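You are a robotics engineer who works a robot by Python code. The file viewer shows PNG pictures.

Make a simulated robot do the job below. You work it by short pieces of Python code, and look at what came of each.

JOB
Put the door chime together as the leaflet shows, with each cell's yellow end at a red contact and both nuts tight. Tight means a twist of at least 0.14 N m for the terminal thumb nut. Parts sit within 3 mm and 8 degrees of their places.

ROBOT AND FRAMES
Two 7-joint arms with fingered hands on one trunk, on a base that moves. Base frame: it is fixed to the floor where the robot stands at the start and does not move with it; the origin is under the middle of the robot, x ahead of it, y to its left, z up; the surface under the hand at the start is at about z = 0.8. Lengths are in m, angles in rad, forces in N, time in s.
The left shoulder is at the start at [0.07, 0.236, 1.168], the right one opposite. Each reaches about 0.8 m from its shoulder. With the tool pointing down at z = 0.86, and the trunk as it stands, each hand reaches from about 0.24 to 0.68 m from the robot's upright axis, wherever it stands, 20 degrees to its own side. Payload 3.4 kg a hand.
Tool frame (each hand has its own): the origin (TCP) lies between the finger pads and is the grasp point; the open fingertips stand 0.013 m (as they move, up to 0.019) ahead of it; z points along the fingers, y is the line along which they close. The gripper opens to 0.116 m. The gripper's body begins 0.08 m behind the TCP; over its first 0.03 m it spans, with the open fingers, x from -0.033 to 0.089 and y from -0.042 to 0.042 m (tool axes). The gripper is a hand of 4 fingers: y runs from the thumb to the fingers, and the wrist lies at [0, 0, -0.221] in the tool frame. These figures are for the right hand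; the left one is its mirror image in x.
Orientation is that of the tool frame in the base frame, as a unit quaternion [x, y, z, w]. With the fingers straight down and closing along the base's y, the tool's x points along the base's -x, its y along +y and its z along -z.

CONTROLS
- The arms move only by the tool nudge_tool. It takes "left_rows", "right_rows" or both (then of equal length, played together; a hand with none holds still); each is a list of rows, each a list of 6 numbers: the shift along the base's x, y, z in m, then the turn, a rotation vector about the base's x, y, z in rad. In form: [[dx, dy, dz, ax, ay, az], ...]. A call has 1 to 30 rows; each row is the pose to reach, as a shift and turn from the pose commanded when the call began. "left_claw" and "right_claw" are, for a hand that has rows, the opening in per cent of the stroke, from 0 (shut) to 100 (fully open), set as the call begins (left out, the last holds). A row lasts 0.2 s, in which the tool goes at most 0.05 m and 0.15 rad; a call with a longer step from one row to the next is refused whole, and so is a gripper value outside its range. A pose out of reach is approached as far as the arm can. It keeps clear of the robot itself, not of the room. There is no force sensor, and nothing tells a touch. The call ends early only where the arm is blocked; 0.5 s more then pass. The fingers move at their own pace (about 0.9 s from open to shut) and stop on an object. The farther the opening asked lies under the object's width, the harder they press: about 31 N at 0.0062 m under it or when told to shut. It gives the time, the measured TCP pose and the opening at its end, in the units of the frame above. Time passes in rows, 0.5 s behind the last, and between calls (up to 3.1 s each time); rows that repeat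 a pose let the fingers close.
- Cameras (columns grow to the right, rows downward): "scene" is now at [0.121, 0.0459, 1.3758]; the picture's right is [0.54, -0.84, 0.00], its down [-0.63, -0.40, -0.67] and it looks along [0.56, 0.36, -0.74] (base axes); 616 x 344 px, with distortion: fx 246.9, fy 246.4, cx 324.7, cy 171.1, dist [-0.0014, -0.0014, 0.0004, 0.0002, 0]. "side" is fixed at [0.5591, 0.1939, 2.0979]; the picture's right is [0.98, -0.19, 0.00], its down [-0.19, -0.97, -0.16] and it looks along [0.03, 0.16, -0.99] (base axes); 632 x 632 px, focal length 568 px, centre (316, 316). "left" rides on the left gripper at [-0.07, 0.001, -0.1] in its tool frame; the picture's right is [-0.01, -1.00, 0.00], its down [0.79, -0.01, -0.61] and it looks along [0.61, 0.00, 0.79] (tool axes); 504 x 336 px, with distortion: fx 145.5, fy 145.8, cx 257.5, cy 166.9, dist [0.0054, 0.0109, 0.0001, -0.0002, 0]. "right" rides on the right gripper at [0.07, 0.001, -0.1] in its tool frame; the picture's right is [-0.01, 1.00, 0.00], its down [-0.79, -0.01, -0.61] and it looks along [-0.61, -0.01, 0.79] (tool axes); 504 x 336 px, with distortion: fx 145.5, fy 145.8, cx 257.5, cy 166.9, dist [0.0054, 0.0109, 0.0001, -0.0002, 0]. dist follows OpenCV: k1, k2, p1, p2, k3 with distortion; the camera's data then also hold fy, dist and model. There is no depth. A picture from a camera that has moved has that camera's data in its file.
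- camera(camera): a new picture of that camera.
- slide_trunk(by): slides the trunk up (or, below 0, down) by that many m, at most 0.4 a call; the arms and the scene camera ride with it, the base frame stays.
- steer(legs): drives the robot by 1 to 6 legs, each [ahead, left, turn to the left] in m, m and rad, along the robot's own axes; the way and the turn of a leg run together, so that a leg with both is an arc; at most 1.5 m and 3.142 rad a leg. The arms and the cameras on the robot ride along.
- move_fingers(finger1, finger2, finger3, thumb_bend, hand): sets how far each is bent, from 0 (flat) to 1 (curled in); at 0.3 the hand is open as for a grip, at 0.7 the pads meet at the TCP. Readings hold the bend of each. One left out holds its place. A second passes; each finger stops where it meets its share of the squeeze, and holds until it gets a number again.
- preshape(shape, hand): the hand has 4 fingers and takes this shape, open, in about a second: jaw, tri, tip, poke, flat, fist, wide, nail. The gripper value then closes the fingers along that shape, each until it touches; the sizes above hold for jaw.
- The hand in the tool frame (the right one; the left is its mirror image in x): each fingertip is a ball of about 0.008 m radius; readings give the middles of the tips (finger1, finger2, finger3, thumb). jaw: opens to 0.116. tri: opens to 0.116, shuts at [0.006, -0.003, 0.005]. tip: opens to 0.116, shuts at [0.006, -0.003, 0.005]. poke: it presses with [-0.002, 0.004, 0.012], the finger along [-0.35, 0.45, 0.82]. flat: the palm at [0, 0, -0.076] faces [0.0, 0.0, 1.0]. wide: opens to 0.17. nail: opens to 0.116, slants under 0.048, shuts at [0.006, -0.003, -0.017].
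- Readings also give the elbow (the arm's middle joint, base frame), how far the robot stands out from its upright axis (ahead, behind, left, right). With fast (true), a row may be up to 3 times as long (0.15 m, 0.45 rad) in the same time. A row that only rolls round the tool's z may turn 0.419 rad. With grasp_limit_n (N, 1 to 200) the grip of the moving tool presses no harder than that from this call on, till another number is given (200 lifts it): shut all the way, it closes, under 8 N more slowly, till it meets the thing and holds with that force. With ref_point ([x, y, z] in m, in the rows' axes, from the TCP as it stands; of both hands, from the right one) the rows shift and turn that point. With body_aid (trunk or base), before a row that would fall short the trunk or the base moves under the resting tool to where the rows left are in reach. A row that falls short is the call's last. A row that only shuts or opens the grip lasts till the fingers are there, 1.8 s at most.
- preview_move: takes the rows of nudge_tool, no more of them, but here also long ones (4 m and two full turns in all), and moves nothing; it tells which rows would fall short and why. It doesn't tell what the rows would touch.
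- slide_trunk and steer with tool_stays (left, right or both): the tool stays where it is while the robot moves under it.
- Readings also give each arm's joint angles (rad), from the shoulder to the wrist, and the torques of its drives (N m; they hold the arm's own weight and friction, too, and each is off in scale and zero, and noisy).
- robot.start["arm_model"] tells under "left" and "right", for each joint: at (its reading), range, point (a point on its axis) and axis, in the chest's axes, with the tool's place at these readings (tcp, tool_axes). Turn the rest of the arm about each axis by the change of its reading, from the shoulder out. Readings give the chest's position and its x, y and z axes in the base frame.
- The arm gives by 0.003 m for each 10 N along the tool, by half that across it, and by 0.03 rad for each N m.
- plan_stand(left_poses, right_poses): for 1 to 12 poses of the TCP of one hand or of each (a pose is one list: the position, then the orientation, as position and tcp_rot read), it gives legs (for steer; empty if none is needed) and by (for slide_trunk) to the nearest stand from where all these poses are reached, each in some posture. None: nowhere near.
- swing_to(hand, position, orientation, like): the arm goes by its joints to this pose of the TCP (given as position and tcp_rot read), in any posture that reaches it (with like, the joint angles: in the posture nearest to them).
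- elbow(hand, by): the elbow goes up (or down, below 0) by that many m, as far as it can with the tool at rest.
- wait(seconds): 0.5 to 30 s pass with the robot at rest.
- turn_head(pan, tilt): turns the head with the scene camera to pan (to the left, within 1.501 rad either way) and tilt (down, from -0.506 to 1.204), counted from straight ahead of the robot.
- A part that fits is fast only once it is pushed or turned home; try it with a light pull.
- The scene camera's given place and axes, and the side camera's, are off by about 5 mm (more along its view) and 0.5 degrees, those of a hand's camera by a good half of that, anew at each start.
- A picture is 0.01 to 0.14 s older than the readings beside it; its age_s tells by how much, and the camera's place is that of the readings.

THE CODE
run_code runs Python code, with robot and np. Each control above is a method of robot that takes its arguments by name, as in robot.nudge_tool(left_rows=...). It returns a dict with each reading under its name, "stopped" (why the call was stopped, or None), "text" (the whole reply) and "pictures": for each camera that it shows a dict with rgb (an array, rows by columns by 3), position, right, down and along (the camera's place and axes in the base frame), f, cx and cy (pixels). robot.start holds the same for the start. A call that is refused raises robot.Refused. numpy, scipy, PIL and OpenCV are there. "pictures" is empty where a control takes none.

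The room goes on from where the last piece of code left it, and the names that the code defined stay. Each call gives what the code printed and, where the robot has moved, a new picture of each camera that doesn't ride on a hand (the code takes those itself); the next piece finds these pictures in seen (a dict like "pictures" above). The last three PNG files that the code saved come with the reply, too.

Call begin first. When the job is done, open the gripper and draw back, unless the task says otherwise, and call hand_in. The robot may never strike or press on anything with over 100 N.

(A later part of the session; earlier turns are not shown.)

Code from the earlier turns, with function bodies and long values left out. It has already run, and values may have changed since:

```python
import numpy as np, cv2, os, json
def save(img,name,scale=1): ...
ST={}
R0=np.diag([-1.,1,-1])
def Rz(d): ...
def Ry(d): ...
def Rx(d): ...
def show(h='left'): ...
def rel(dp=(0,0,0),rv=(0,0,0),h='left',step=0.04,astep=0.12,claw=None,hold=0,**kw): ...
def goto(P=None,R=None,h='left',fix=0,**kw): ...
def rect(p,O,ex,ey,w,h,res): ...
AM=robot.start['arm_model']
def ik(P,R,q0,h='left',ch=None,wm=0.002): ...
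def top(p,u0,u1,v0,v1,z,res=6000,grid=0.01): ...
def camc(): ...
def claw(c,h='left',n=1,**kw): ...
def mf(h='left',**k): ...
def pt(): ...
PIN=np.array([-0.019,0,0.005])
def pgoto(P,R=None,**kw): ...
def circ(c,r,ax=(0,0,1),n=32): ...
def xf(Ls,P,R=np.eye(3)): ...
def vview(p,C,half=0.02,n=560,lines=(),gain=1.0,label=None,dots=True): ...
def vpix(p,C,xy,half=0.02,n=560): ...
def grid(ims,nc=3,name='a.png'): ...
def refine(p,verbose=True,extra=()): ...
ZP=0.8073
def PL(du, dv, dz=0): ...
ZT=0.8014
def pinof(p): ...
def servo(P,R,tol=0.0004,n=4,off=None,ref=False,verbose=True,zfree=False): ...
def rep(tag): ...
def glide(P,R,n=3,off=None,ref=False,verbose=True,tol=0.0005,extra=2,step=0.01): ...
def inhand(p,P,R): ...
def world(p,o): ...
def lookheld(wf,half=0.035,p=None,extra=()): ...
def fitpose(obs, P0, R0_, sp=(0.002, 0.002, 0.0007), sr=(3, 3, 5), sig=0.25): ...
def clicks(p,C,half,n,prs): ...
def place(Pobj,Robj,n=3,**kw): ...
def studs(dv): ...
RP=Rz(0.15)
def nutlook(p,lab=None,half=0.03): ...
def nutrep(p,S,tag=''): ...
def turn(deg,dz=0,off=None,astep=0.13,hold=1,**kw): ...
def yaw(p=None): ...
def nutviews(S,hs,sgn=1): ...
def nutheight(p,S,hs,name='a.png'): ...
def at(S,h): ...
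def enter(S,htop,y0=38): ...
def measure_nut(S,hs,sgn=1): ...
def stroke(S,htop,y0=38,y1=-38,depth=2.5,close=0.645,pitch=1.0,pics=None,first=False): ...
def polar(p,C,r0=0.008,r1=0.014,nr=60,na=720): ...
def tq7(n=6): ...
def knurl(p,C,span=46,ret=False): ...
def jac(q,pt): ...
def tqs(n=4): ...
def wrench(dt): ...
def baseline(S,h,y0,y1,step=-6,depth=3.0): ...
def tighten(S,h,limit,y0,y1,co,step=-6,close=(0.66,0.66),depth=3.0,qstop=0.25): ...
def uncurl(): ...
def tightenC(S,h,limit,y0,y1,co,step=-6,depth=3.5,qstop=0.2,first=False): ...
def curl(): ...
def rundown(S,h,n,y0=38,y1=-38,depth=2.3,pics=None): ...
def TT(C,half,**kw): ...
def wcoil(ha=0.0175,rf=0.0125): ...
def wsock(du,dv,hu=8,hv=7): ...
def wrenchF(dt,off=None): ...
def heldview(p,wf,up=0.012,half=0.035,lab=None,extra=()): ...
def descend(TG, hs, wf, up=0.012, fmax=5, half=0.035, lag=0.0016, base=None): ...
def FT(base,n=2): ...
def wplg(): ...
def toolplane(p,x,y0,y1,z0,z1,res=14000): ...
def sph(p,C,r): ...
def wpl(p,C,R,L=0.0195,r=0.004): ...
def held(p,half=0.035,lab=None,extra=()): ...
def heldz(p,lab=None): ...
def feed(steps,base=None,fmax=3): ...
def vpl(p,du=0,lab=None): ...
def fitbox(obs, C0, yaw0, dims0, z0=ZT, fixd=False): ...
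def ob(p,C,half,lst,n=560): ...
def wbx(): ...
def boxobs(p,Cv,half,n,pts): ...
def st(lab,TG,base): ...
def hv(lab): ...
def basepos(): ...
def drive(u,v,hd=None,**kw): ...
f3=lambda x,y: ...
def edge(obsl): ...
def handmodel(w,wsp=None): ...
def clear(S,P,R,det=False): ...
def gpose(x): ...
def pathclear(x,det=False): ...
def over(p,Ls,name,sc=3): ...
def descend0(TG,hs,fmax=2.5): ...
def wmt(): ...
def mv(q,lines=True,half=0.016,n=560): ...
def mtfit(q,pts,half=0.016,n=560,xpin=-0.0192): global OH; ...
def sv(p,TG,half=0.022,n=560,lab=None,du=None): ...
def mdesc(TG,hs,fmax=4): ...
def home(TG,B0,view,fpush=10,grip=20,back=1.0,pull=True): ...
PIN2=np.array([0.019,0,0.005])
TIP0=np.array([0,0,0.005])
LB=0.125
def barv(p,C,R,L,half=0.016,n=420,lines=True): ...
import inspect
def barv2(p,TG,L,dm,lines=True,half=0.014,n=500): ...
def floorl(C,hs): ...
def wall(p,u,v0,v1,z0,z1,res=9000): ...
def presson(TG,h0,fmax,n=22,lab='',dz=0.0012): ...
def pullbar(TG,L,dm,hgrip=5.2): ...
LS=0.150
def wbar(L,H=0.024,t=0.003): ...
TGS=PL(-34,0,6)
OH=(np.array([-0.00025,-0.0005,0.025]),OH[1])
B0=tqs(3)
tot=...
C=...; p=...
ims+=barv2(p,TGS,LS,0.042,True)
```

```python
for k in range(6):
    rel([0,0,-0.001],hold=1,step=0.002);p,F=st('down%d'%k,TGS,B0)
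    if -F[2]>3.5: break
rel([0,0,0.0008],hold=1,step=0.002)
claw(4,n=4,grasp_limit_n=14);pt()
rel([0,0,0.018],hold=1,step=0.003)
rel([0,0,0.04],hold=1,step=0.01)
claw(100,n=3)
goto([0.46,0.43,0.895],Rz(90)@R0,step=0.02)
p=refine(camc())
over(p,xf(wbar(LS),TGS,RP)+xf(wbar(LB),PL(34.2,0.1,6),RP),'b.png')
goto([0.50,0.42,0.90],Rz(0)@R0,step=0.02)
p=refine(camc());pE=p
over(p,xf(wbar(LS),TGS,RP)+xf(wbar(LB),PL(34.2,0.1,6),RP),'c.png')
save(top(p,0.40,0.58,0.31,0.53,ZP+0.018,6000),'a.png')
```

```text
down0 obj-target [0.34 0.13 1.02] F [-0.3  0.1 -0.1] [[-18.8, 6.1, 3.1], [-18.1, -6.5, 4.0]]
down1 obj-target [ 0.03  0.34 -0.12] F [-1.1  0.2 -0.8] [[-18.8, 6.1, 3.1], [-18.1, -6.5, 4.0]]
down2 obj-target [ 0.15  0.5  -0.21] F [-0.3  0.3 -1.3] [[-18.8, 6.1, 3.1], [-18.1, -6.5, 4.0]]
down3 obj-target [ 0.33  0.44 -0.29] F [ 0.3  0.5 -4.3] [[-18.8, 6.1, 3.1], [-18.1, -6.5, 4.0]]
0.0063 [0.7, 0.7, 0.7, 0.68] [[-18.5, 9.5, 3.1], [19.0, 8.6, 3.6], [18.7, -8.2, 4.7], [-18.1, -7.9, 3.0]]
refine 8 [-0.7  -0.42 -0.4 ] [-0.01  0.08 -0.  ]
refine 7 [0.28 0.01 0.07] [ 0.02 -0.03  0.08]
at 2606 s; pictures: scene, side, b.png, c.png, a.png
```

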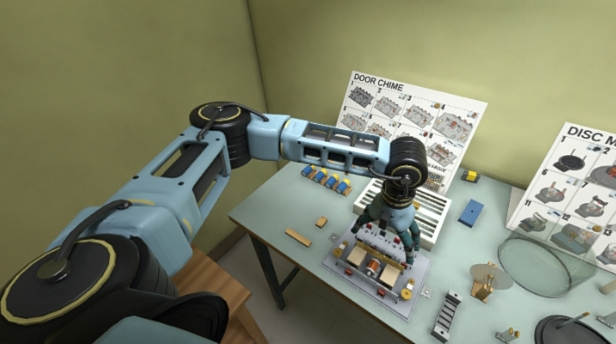

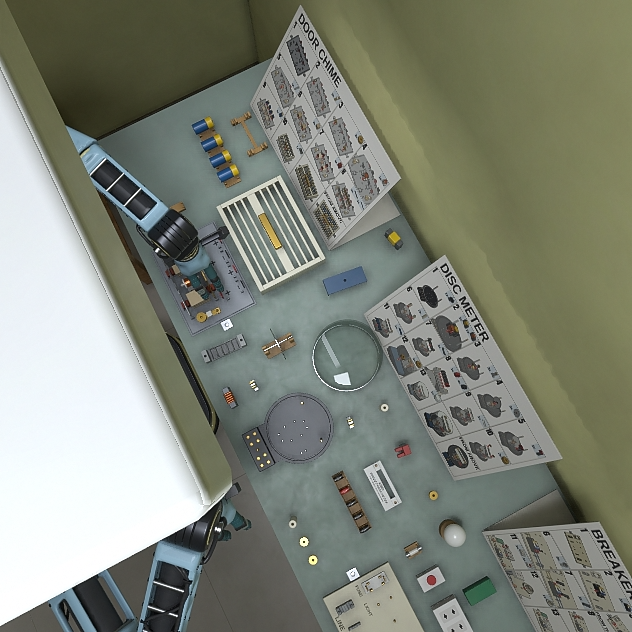

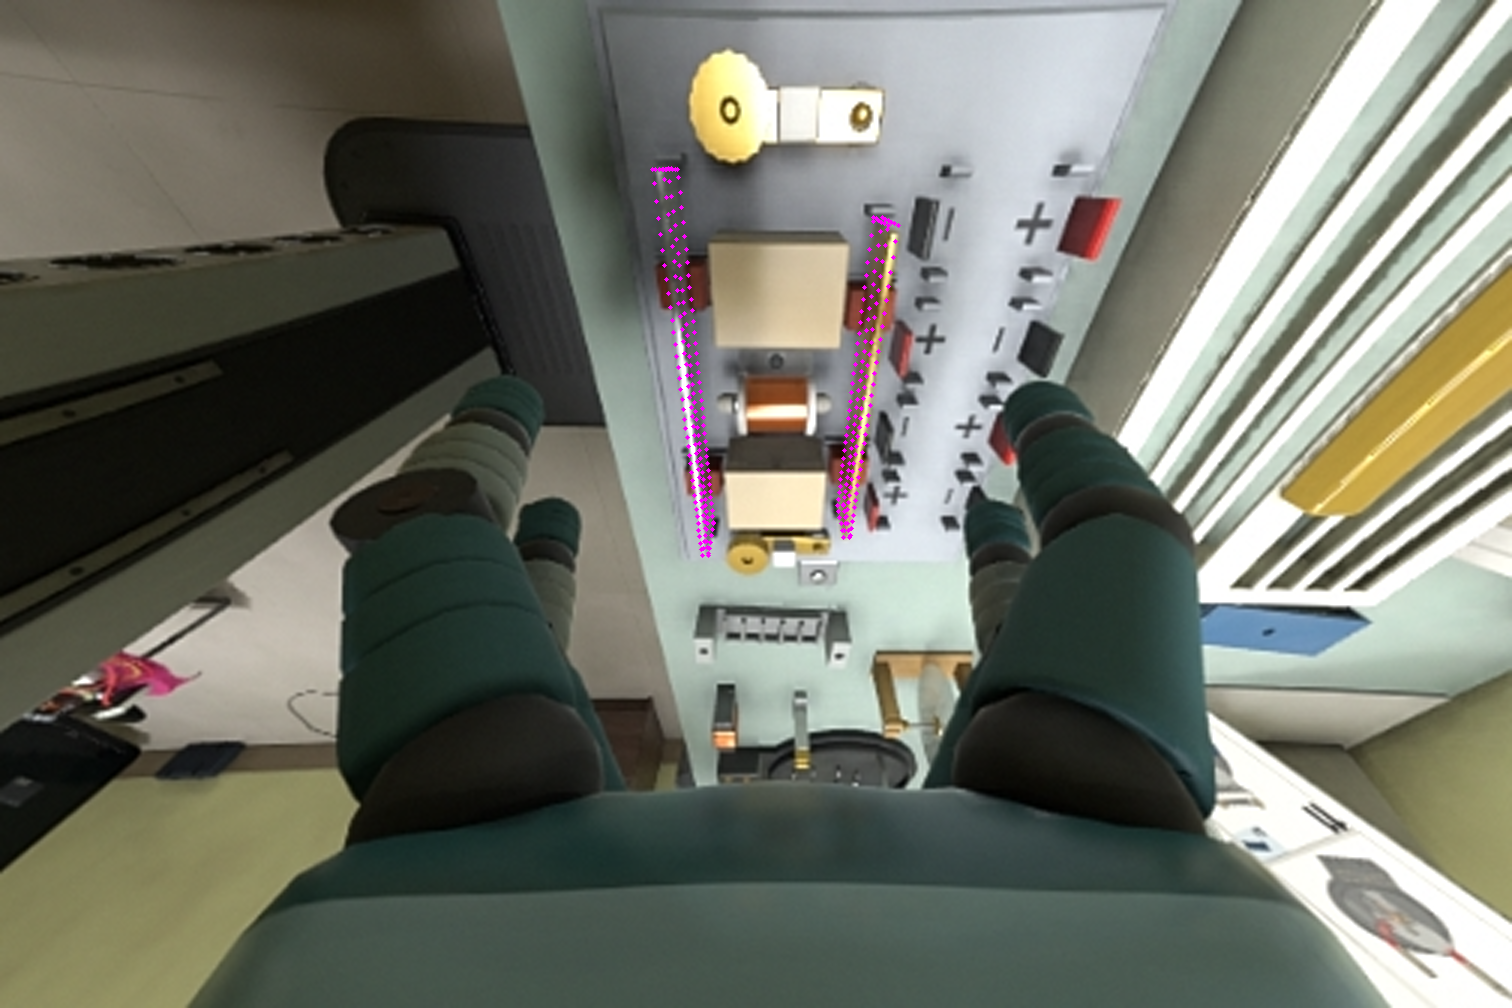

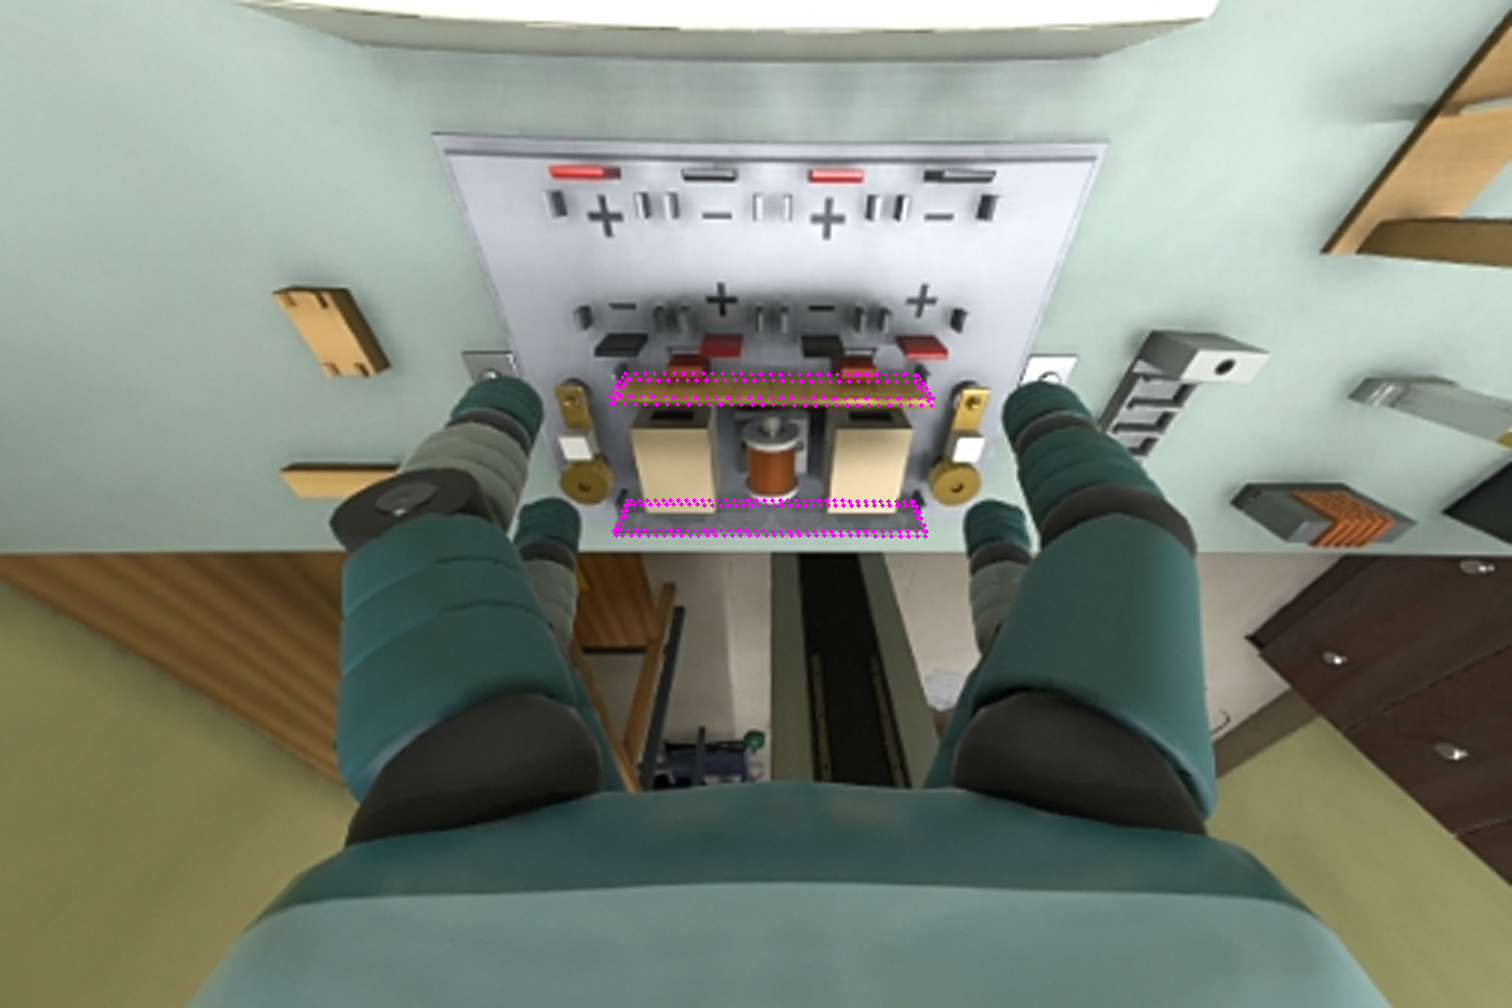

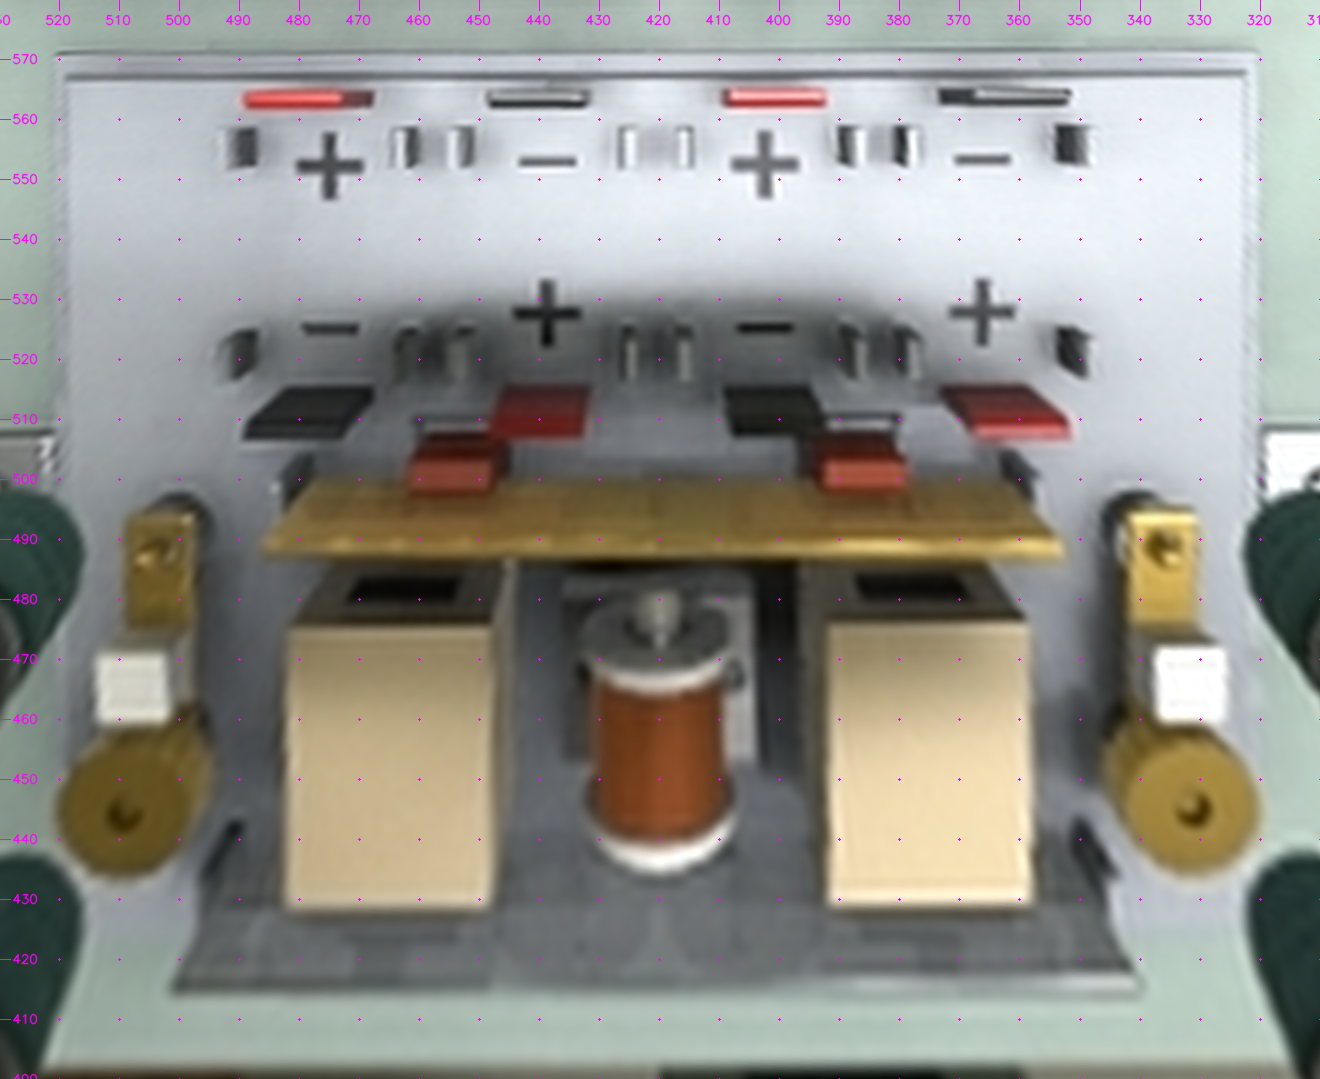

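```python
print(AM['left']['range']);print(PIN,PIN2,TIP0)
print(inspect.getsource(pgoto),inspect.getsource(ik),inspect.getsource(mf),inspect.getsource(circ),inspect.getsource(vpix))
goto([0.55,0.55,0.93],R0,step=0.03)
drive(0.12,0.30,0)
goto([0.625,0.685,0.90],R0,step=0.03);show()
c1=camc()
over(c1,[],'b.png')
save(top(c1,0.61,0.70,0.58,0.79,ZT+0.021,7000),'a.png')
```

```text
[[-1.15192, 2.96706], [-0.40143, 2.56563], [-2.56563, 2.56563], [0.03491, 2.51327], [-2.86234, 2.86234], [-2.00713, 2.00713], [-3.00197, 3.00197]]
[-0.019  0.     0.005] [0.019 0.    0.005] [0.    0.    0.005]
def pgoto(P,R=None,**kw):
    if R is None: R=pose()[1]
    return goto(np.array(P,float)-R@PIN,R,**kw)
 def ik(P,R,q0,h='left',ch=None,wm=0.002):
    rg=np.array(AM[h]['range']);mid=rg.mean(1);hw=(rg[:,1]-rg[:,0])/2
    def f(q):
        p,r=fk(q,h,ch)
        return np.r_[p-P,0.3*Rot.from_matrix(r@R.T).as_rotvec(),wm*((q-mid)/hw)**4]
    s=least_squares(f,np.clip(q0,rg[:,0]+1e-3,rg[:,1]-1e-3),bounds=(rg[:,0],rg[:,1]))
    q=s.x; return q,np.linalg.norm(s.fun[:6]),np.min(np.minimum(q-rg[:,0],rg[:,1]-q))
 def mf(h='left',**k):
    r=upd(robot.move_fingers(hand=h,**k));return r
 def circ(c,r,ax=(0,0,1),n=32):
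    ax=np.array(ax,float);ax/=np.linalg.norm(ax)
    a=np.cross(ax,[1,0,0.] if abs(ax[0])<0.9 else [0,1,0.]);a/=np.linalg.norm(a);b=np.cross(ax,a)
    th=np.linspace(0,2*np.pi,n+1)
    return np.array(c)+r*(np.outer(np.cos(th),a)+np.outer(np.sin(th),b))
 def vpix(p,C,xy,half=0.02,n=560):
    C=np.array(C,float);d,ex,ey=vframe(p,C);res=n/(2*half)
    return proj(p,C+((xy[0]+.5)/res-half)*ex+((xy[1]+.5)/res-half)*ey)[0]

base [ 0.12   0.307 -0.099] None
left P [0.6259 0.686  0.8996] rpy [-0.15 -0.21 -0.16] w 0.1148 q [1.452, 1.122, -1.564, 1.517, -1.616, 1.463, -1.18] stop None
at 2611 s; pictures: scene, side, b.png, a.png
```

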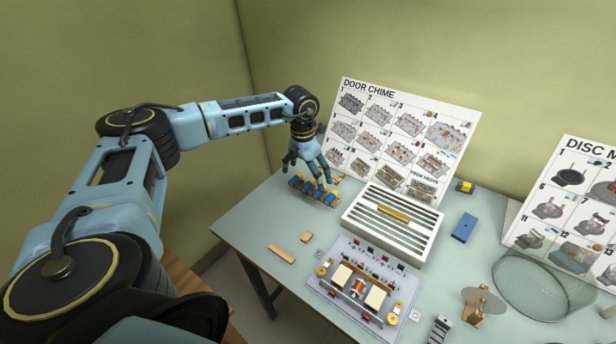

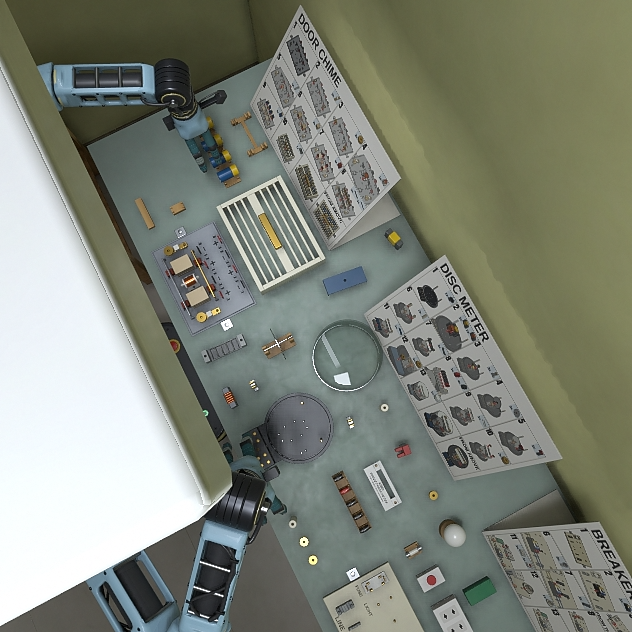

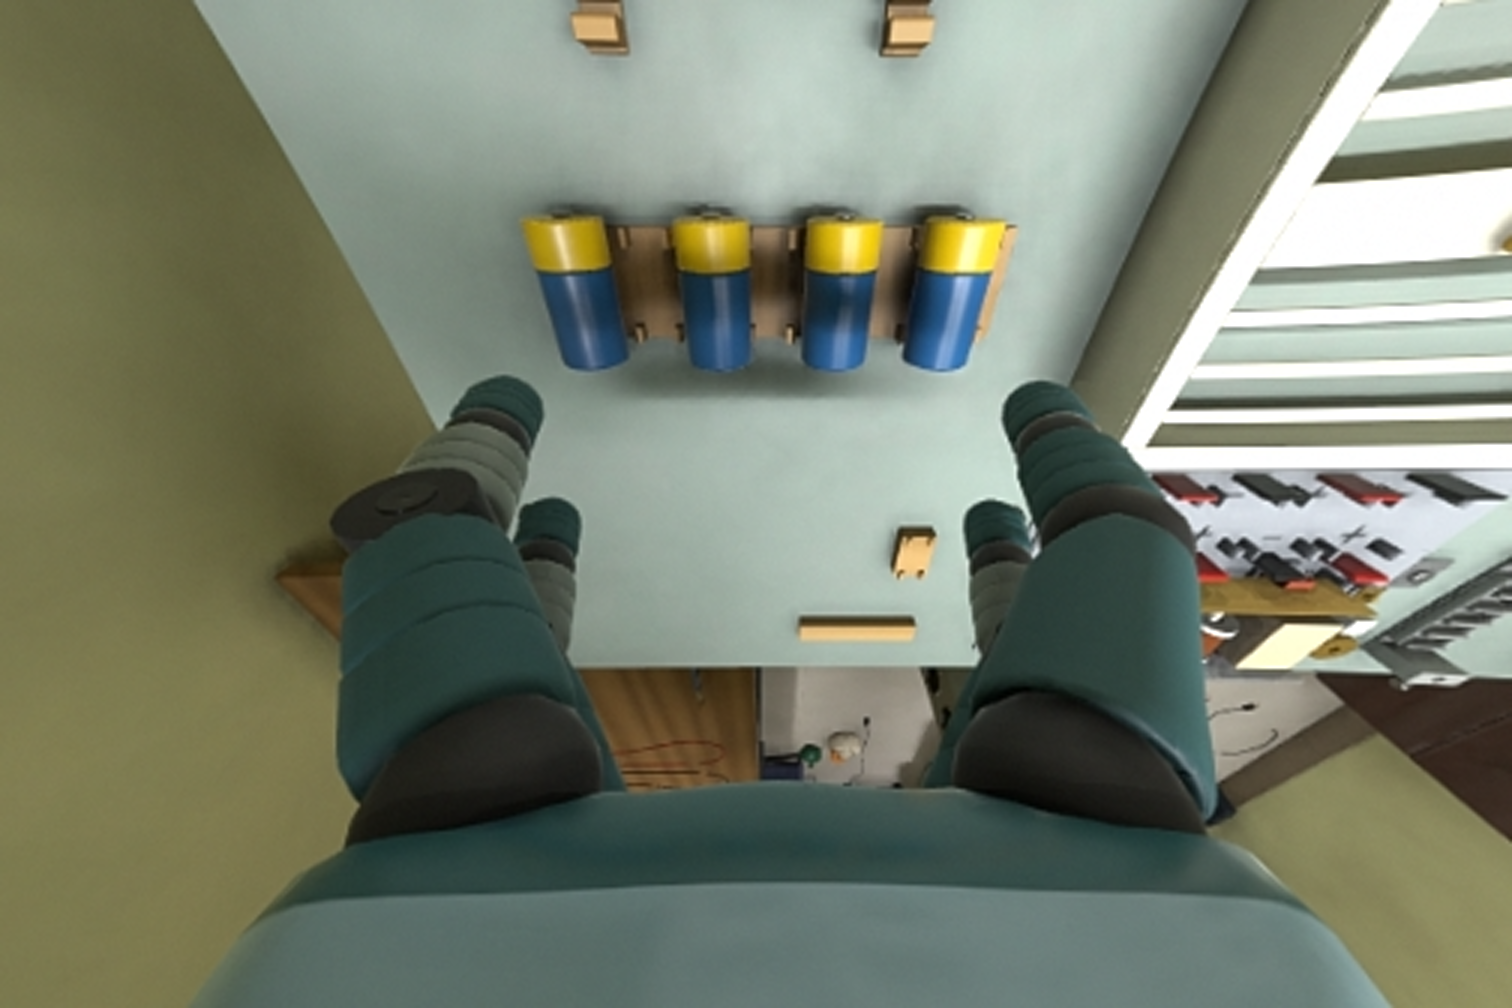

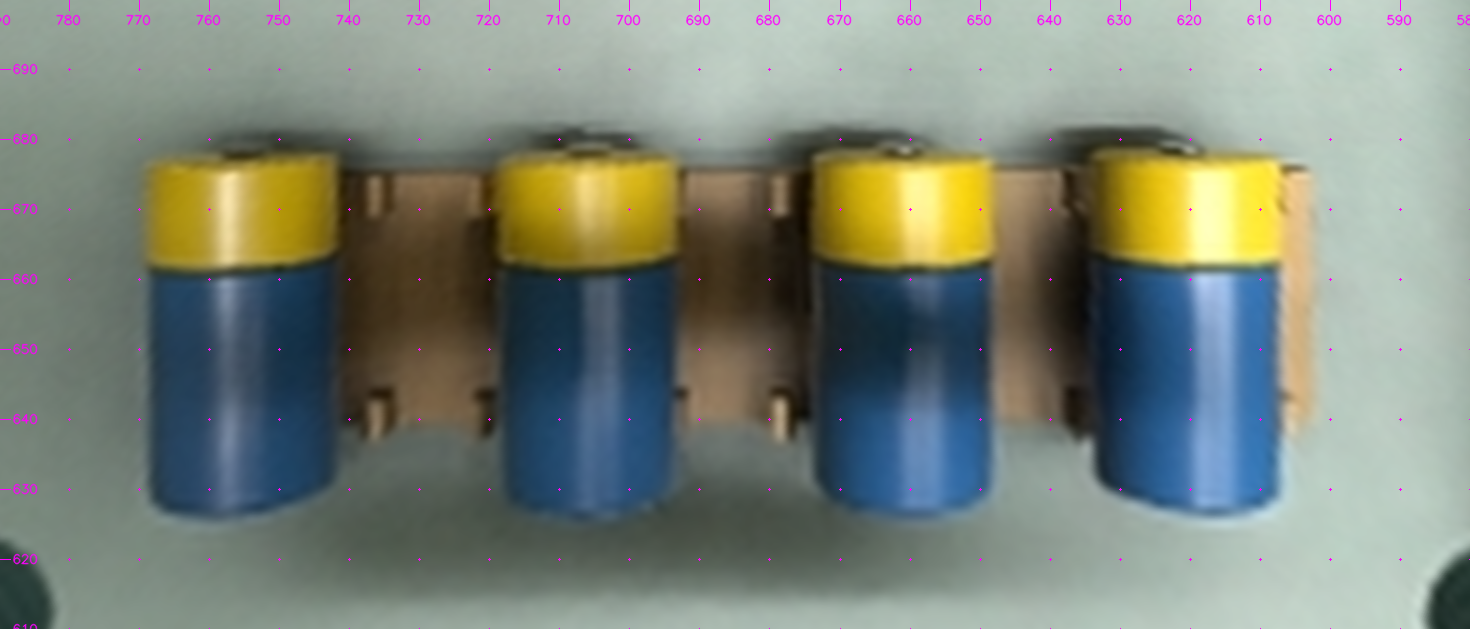

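```python
goto([0.665,0.685,0.895],Ry(25)@R0,step=0.02);show()
c2=camc();print(c2['position'])
over(c2,[],'b.png')
def wallv(p,u,v0,v1,z0,z1,zb,res=7000):
    im=rect(p,[u,v0,z1],[0,1,0],[0,0,-1],v1-v0,z1-z0,res).copy()
    for z in np.arange(0,0.06,0.002):
        y=int(round((z1-zb-z)*res-.5))
        if 0<y<im.shape[0]:
            for x0 in range(0,im.shape[1],330):
                cv2.line(im,(x0,y),(x0+8,y),(255,0,255),1)
                if round(z*1000)%4==0: cv2.putText(im,'%d'%round(z*1000),(x0+10,y+4),0,0.42,(255,0,255),1,cv2.LINE_AA)
    for v in np.arange(np.ceil(v0/0.01)*0.01,v1,0.01):
        x=int(round((v-v0)*res-.5));cv2.line(im,(x,0),(x,10),(255,0,255),1);cv2.putText(im,'%d'%round(v*1000),(x-14,24),0,0.42,(255,0,255),1,cv2.LINE_AA)
    return im
save(wallv(c2,0.6775,0.59,0.79,ZT-0.006,ZT+0.048,ZT),'a.png')
```

```text
left P [0.6622 0.6835 0.8959] rpy [ 0.26 23.18  0.13] w 0.1148 q [1.45, 0.365, -1.623, 0.222, -1.564, 1.836, -1.719] stop None
[0.7613 0.6846 0.9584]
at 2613 s; pictures: scene, side, b.png, a.png
```

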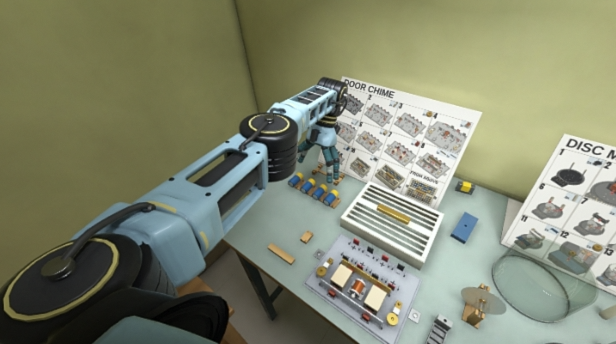

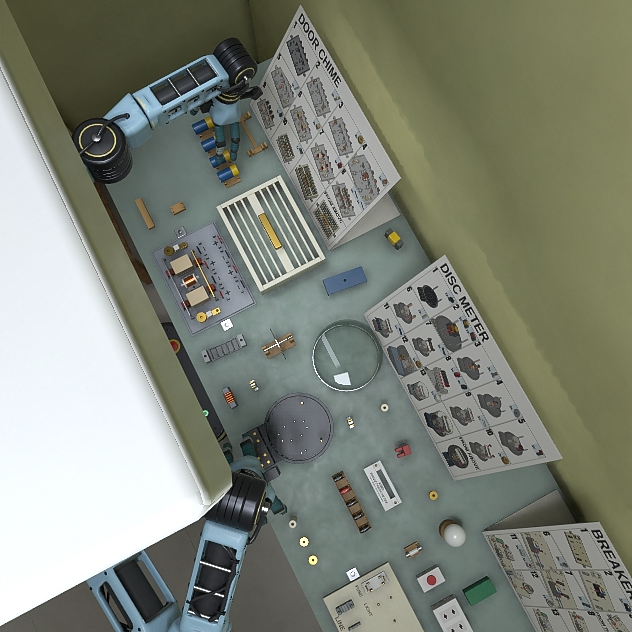

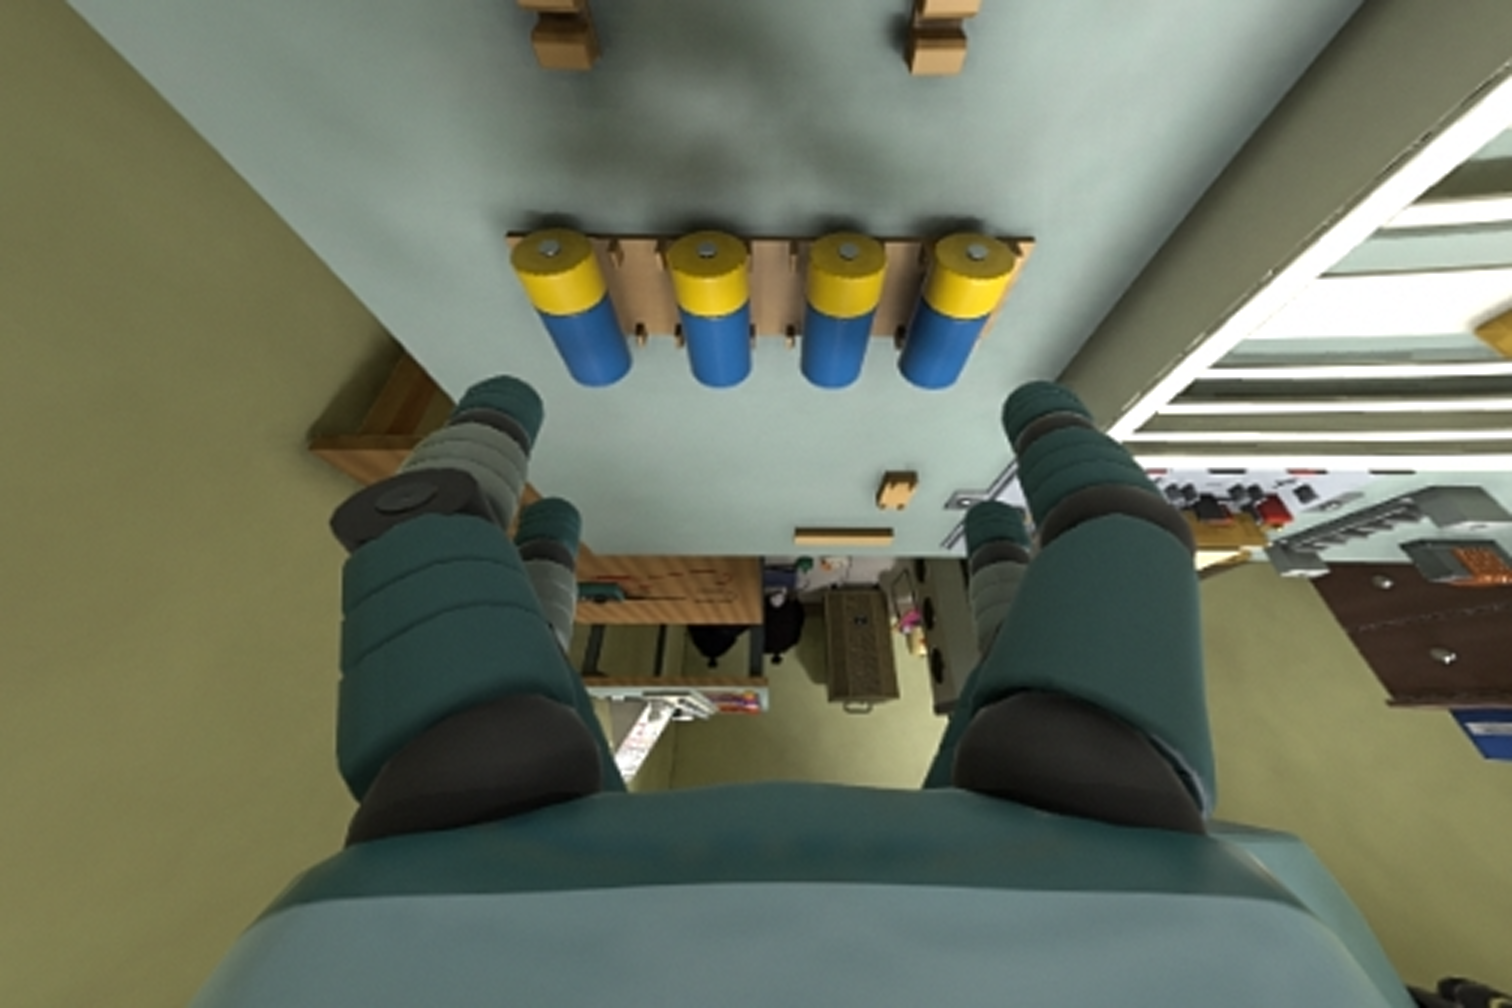

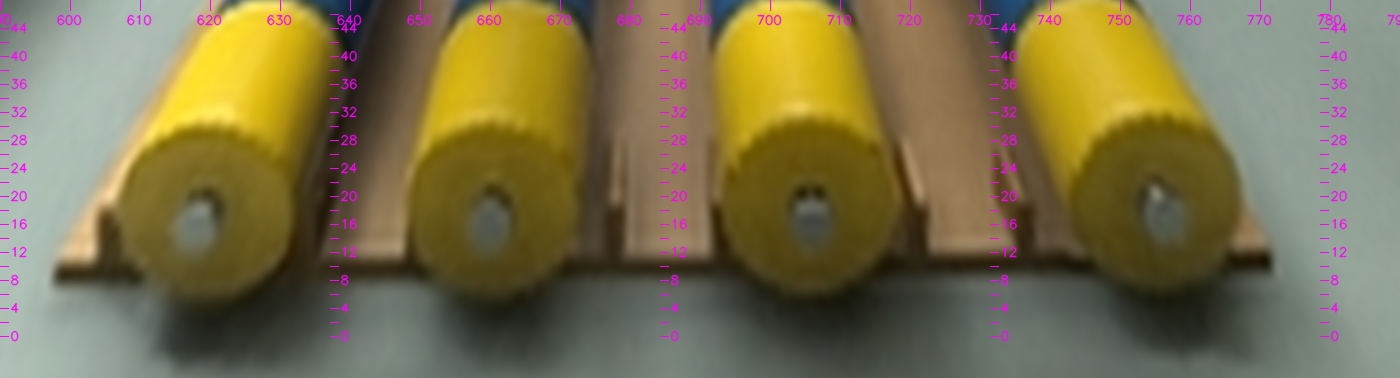

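```python
goto([0.63,0.70,0.92],R0,step=0.02)
drive(0.16,0.32,0);show()
def RC(yaw,roll=-12,pitch=21): return Rx(roll)@Rz(yaw)@Ry(pitch)@R0
q0=np.array(ST['left_joint angles'])
for lab,P,yaw in (('pickA180',[0.652,0.755,0.818],180),('pickA0',[0.652,0.755,0.818],0),('pickD0',[0.652,0.62,0.818],0),('pickD180',[0.652,0.62,0.818],180),('pl4',[0.536,0.3605,0.82],180),('pl1',[0.536,0.4805,0.82],180)):
    R=RC(yaw);qq=q0.copy();qq[6]=q0[6]+np.radians(yaw)
    q,e,m=ik(np.array(P)-R@PIN,R,qq);print(lab,q.round(2),'%.4f %.2f'%(e,m))
```

```text
base [0.161 0.32  0.073] None
left P [0.6644 0.7144 0.9206] rpy [-0.02 -0.11  0.2 ] w 0.1148 q [1.532, 1.133, -1.599, 1.482, -1.58, 1.504, -1.222] stop None
pickA180 [ 0.84  1.35 -1.14  1.51 -1.52  0.89  1.66] 0.0000 1.01
pickA0 [ 1.36  0.78 -1.77  0.64 -1.25  1.65 -1.79] 0.0000 0.36
pickD0 [ 1.4   0.79 -1.75  1.11 -1.24  1.54 -1.35] 0.0000 0.47
pickD180 [ 0.78  1.2  -1.07  1.8  -1.91  0.97  2.17] 0.0000 0.71
pl4 [ 0.48  0.55 -1.01  2.19 -2.68  1.56  2.78] 0.0000 0.19
pl1 [ 0.13  0.88 -0.57  2.33 -2.5   1.4   2.52] 0.0000 0.19
at 2616 s; pictures: scene, side
```

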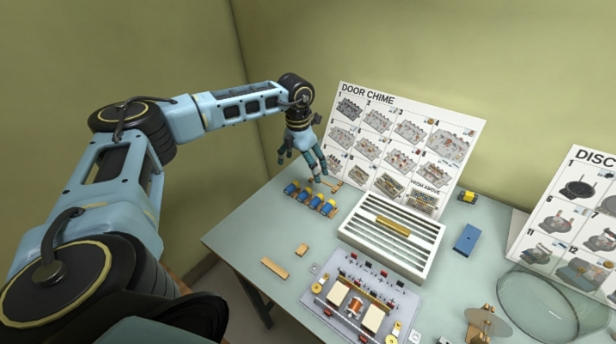

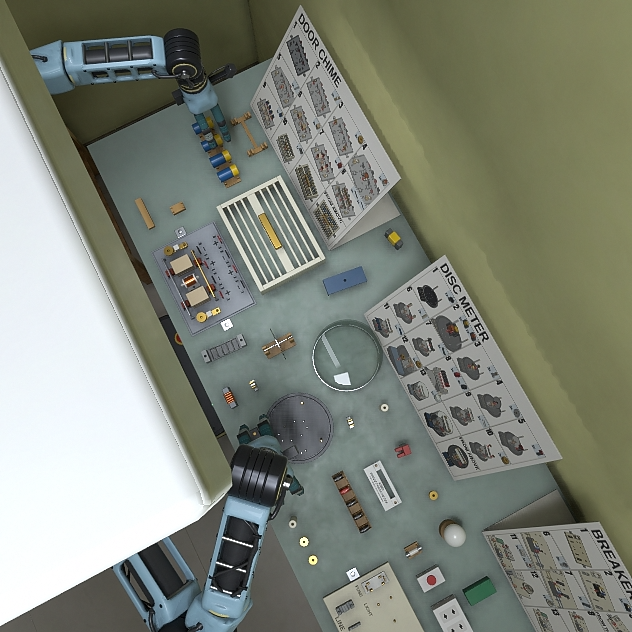

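```python
b=basepos()
for bu,bv in((0.06,0.30),(0.06,0.22),(0.10,0.22),(0.10,0.16),(0.14,0.2)):
    for lab,P in(('pl4',[0.536,0.3605,0.82]),('pl1',[0.536,0.4805,0.82]),('hi4',[0.536,0.3605,0.90])):
        R=RC(180);qq=np.array([1.2,0.7,-1.4,1.9,-2.0,1.4,2.5])
        q,e,m=ik(np.array(P)-R@PIN+[b[0]-bu,b[1]-bv,0],R,qq,wm=0.0002);print(bu,bv,lab,q.round(2),'%.4f %.2f'%(e,m))
goto([0.66,0.70,0.92],Rz(90)@R0,step=0.02)
goto([0.655,0.69,0.90],Rz(180)@Ry(21)@R0,step=0.02);show()
c3=camc();print(c3['position'])
over(c3,[],'b.png')
save(wallv(c3,0.6288,0.59,0.79,ZT-0.006,ZT+0.048,ZT),'a.png')
```

```text
0.06 0.3 pl4 [ 0.73  0.55 -1.03  1.85 -2.45  1.39  2.65] 0.0000 0.36
0.06 0.3 pl1 [ 0.6   0.89 -0.86  1.94 -2.26  1.25  2.44] 0.0000 0.56
0.06 0.3 hi4 [ 0.93  0.58 -1.04  1.94 -2.27  1.53  2.72] 0.0000 0.28
0.06 0.22 pl4 [ 0.64  0.78 -0.91  1.93 -2.34  1.31  2.51] 0.0000 0.49
0.06 0.22 pl1 [ 0.58  1.12 -0.84  1.91 -2.06  1.09  2.28] 0.0000 0.60
0.06 0.22 hi4 [ 0.88  0.85 -0.97  2.03 -2.14  1.42  2.6 ] 0.0000 0.40
0.1 0.22 pl4 [ 0.47  0.8  -0.8   2.09 -2.42  1.37  2.54] 0.0000 0.42
0.1 0.22 pl1 [ 0.23  1.13 -0.52  2.07 -2.14  1.15  2.29] 0.0000 0.44
0.1 0.22 hi4 [ 0.73  0.89 -0.86  2.19 -2.2   1.49  2.65] 0.0000 0.32
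0.1 0.16 pl4 [ 0.35  0.96 -0.65  2.1  -2.3   1.27  2.42] 0.0000 0.41
0.1 0.16 pl1 [ 0.23  1.35 -0.56  1.99 -1.93  0.95  2.16] 0.0000 0.52
0.1 0.16 hi4 [ 0.64  1.1  -0.75  2.2  -2.07  1.36  2.52] 0.0000 0.31
0.14 0.2 pl4 [ 0.23  0.87 -0.63  2.25 -2.45  1.38  2.52] 0.0000 0.26
0.14 0.2 pl1 [-0.19  1.17 -0.15  2.2  -2.14  1.12  2.25] 0.0000 0.32
0.14 0.2 hi4 [ 0.52  0.98 -0.68  2.36 -2.21  1.51  2.64] 0.0000 0.15
left P [0.6537 0.6903 0.8996] rpy [   0.19   21.05 -179.84] w 0.1148 q [1.37, 1.4, -1.539, 1.936, -1.868, 1.115, 2.171] stop None
[0.5567 0.6899 0.9655]
at 2623 s; pictures: scene, side, b.png, a.png
```

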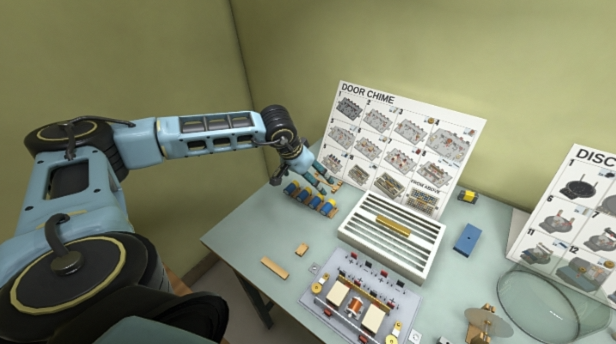

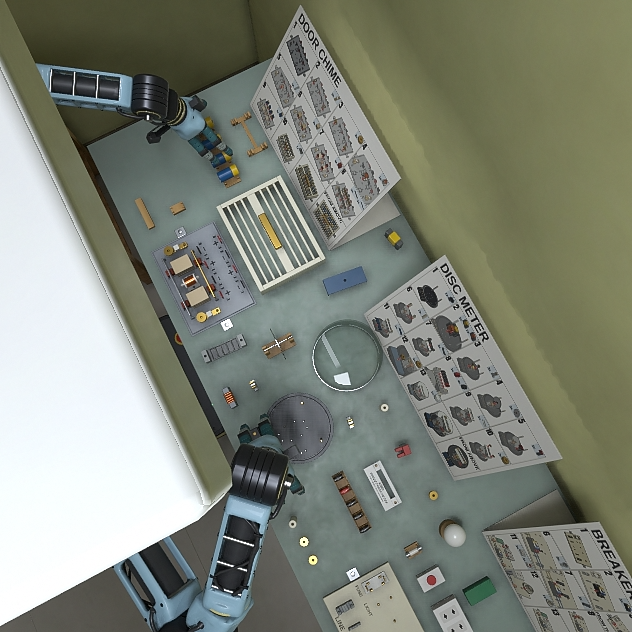

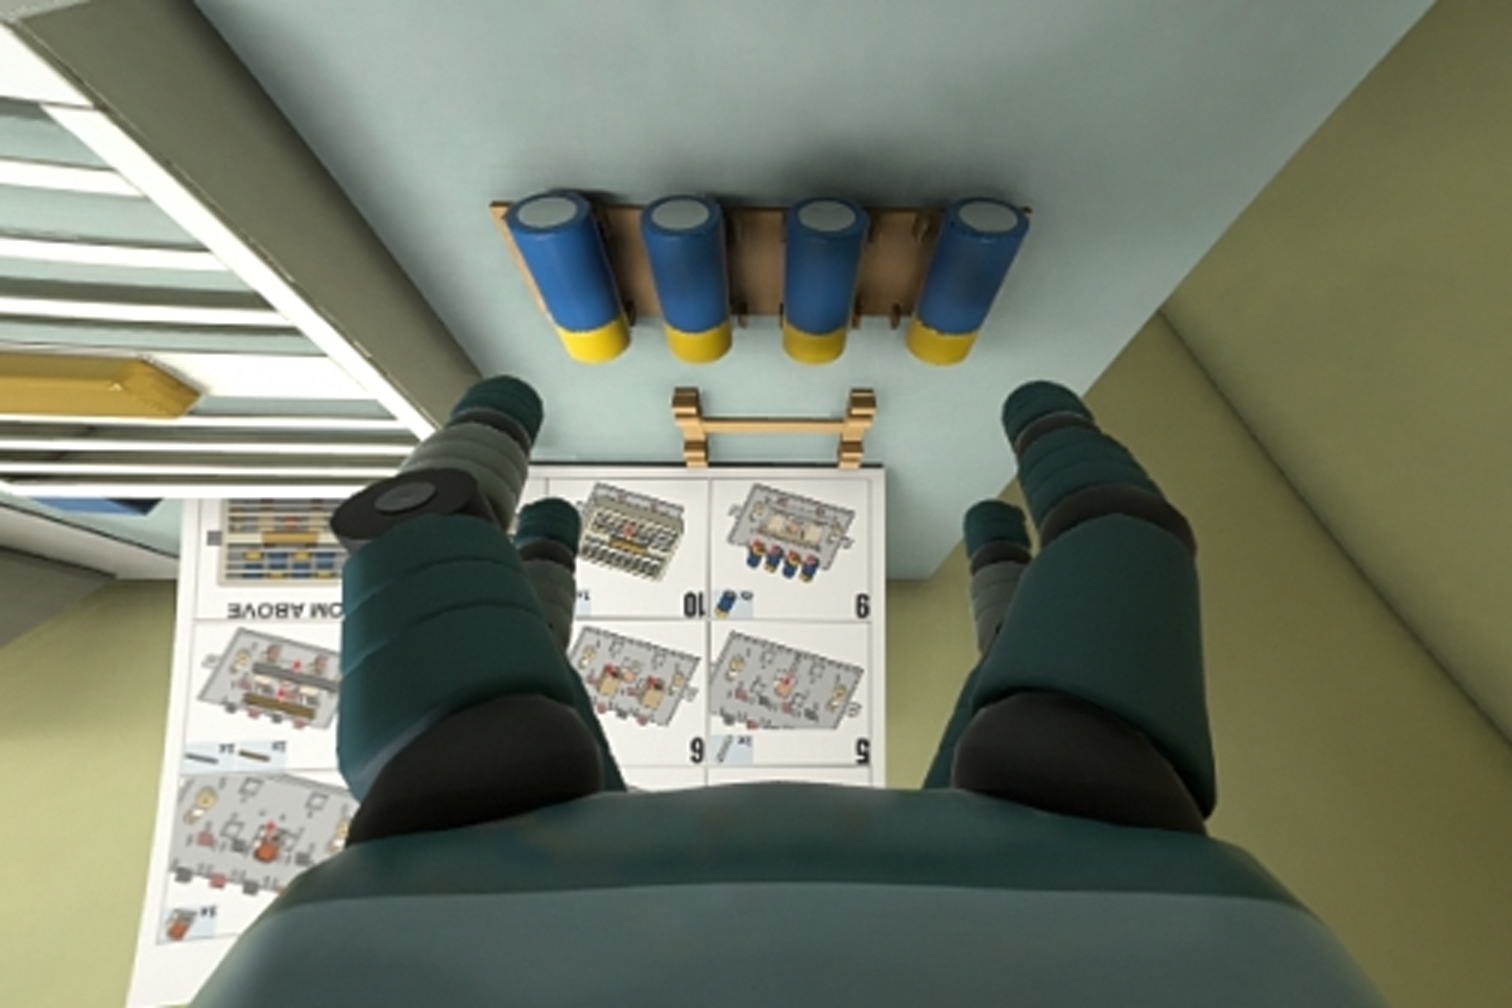

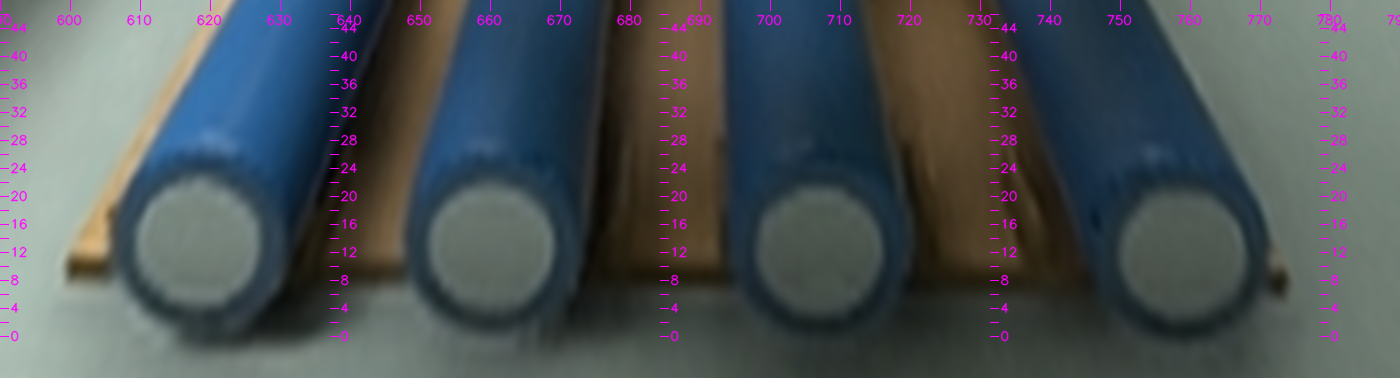

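```python
def wcell():
    L=[circ([x,0,0],r,(1,0,0)) for x,r in((-0.0247,0.013),(0.0235,0.013),(0.0083,0.013),(0.025,0.003),(-0.025,0.009))]
    return L
def cellv(p,C,R,lines=True,half=0.034,n=640,lab=None,extra=()):
    W=xf(wcell(),C,R) if lines else []
    if lines:
        d=C-p['position'];s=np.cross(R[:,0],d);s/=np.linalg.norm(s)
        W=list(W)+[np.array([C+k*s*0.013-R[:,0]*0.0247,C+k*s*0.013+R[:,0]*0.0235]) for k in(1,-1)]+list(extra)
    return vview(p,C,half,n=n,lines=W,gain=1.3,label=lab)
CV=[0.757,0.7065,0.6605,0.6191]
goto([0.64,0.72,0.92],Rz(90)@R0,step=0.02)
goto([0.635,0.757,0.90],Rz(0)@R0,step=0.02)
claw(29,n=3)
CC=np.array([0.6525,CV[0],ZT+0.016]);RCc=np.eye(3)
Rt=RC(0,roll=0);PT=CC+[-0.0015,0,-0.0007]
pgoto(PT+[0,0,0.055],Rt,step=0.02);show()
p=glide(PT+[0,0,0.028],Rt,n=3);show();pt()
grid([cellv(p,CC,RCc,False),cellv(p,CC,RCc)],2)
```

```text
left P [0.6338 0.7572 0.8839] rpy [-0.34 20.89 -0.06] w 0.0326 q [1.401, 0.93, -1.574, 1.025, -1.546, 1.759, -1.48] stop None
glide: meas-target [-0.02 -0.09 -0.36] est [-0.01 -0.04 -0.14] rot [-0.06 -0.33  0.  ] n 5
left P [0.635  0.7569 0.8556] rpy [-0.02 20.6  -0.01] w 0.0326 q [1.351, 0.904, -1.583, 0.988, -1.553, 1.702, -1.491] stop None
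0.0326 [0.59, 0.58, 0.59, 0.59] [[-19.1, 25.2, 5.1], [19.1, 25.6, 4.7], [19.0, -24.8, 4.7], [-17.8, -24.0, 4.7]]
at 2637 s; pictures: scene, side, a.png
```

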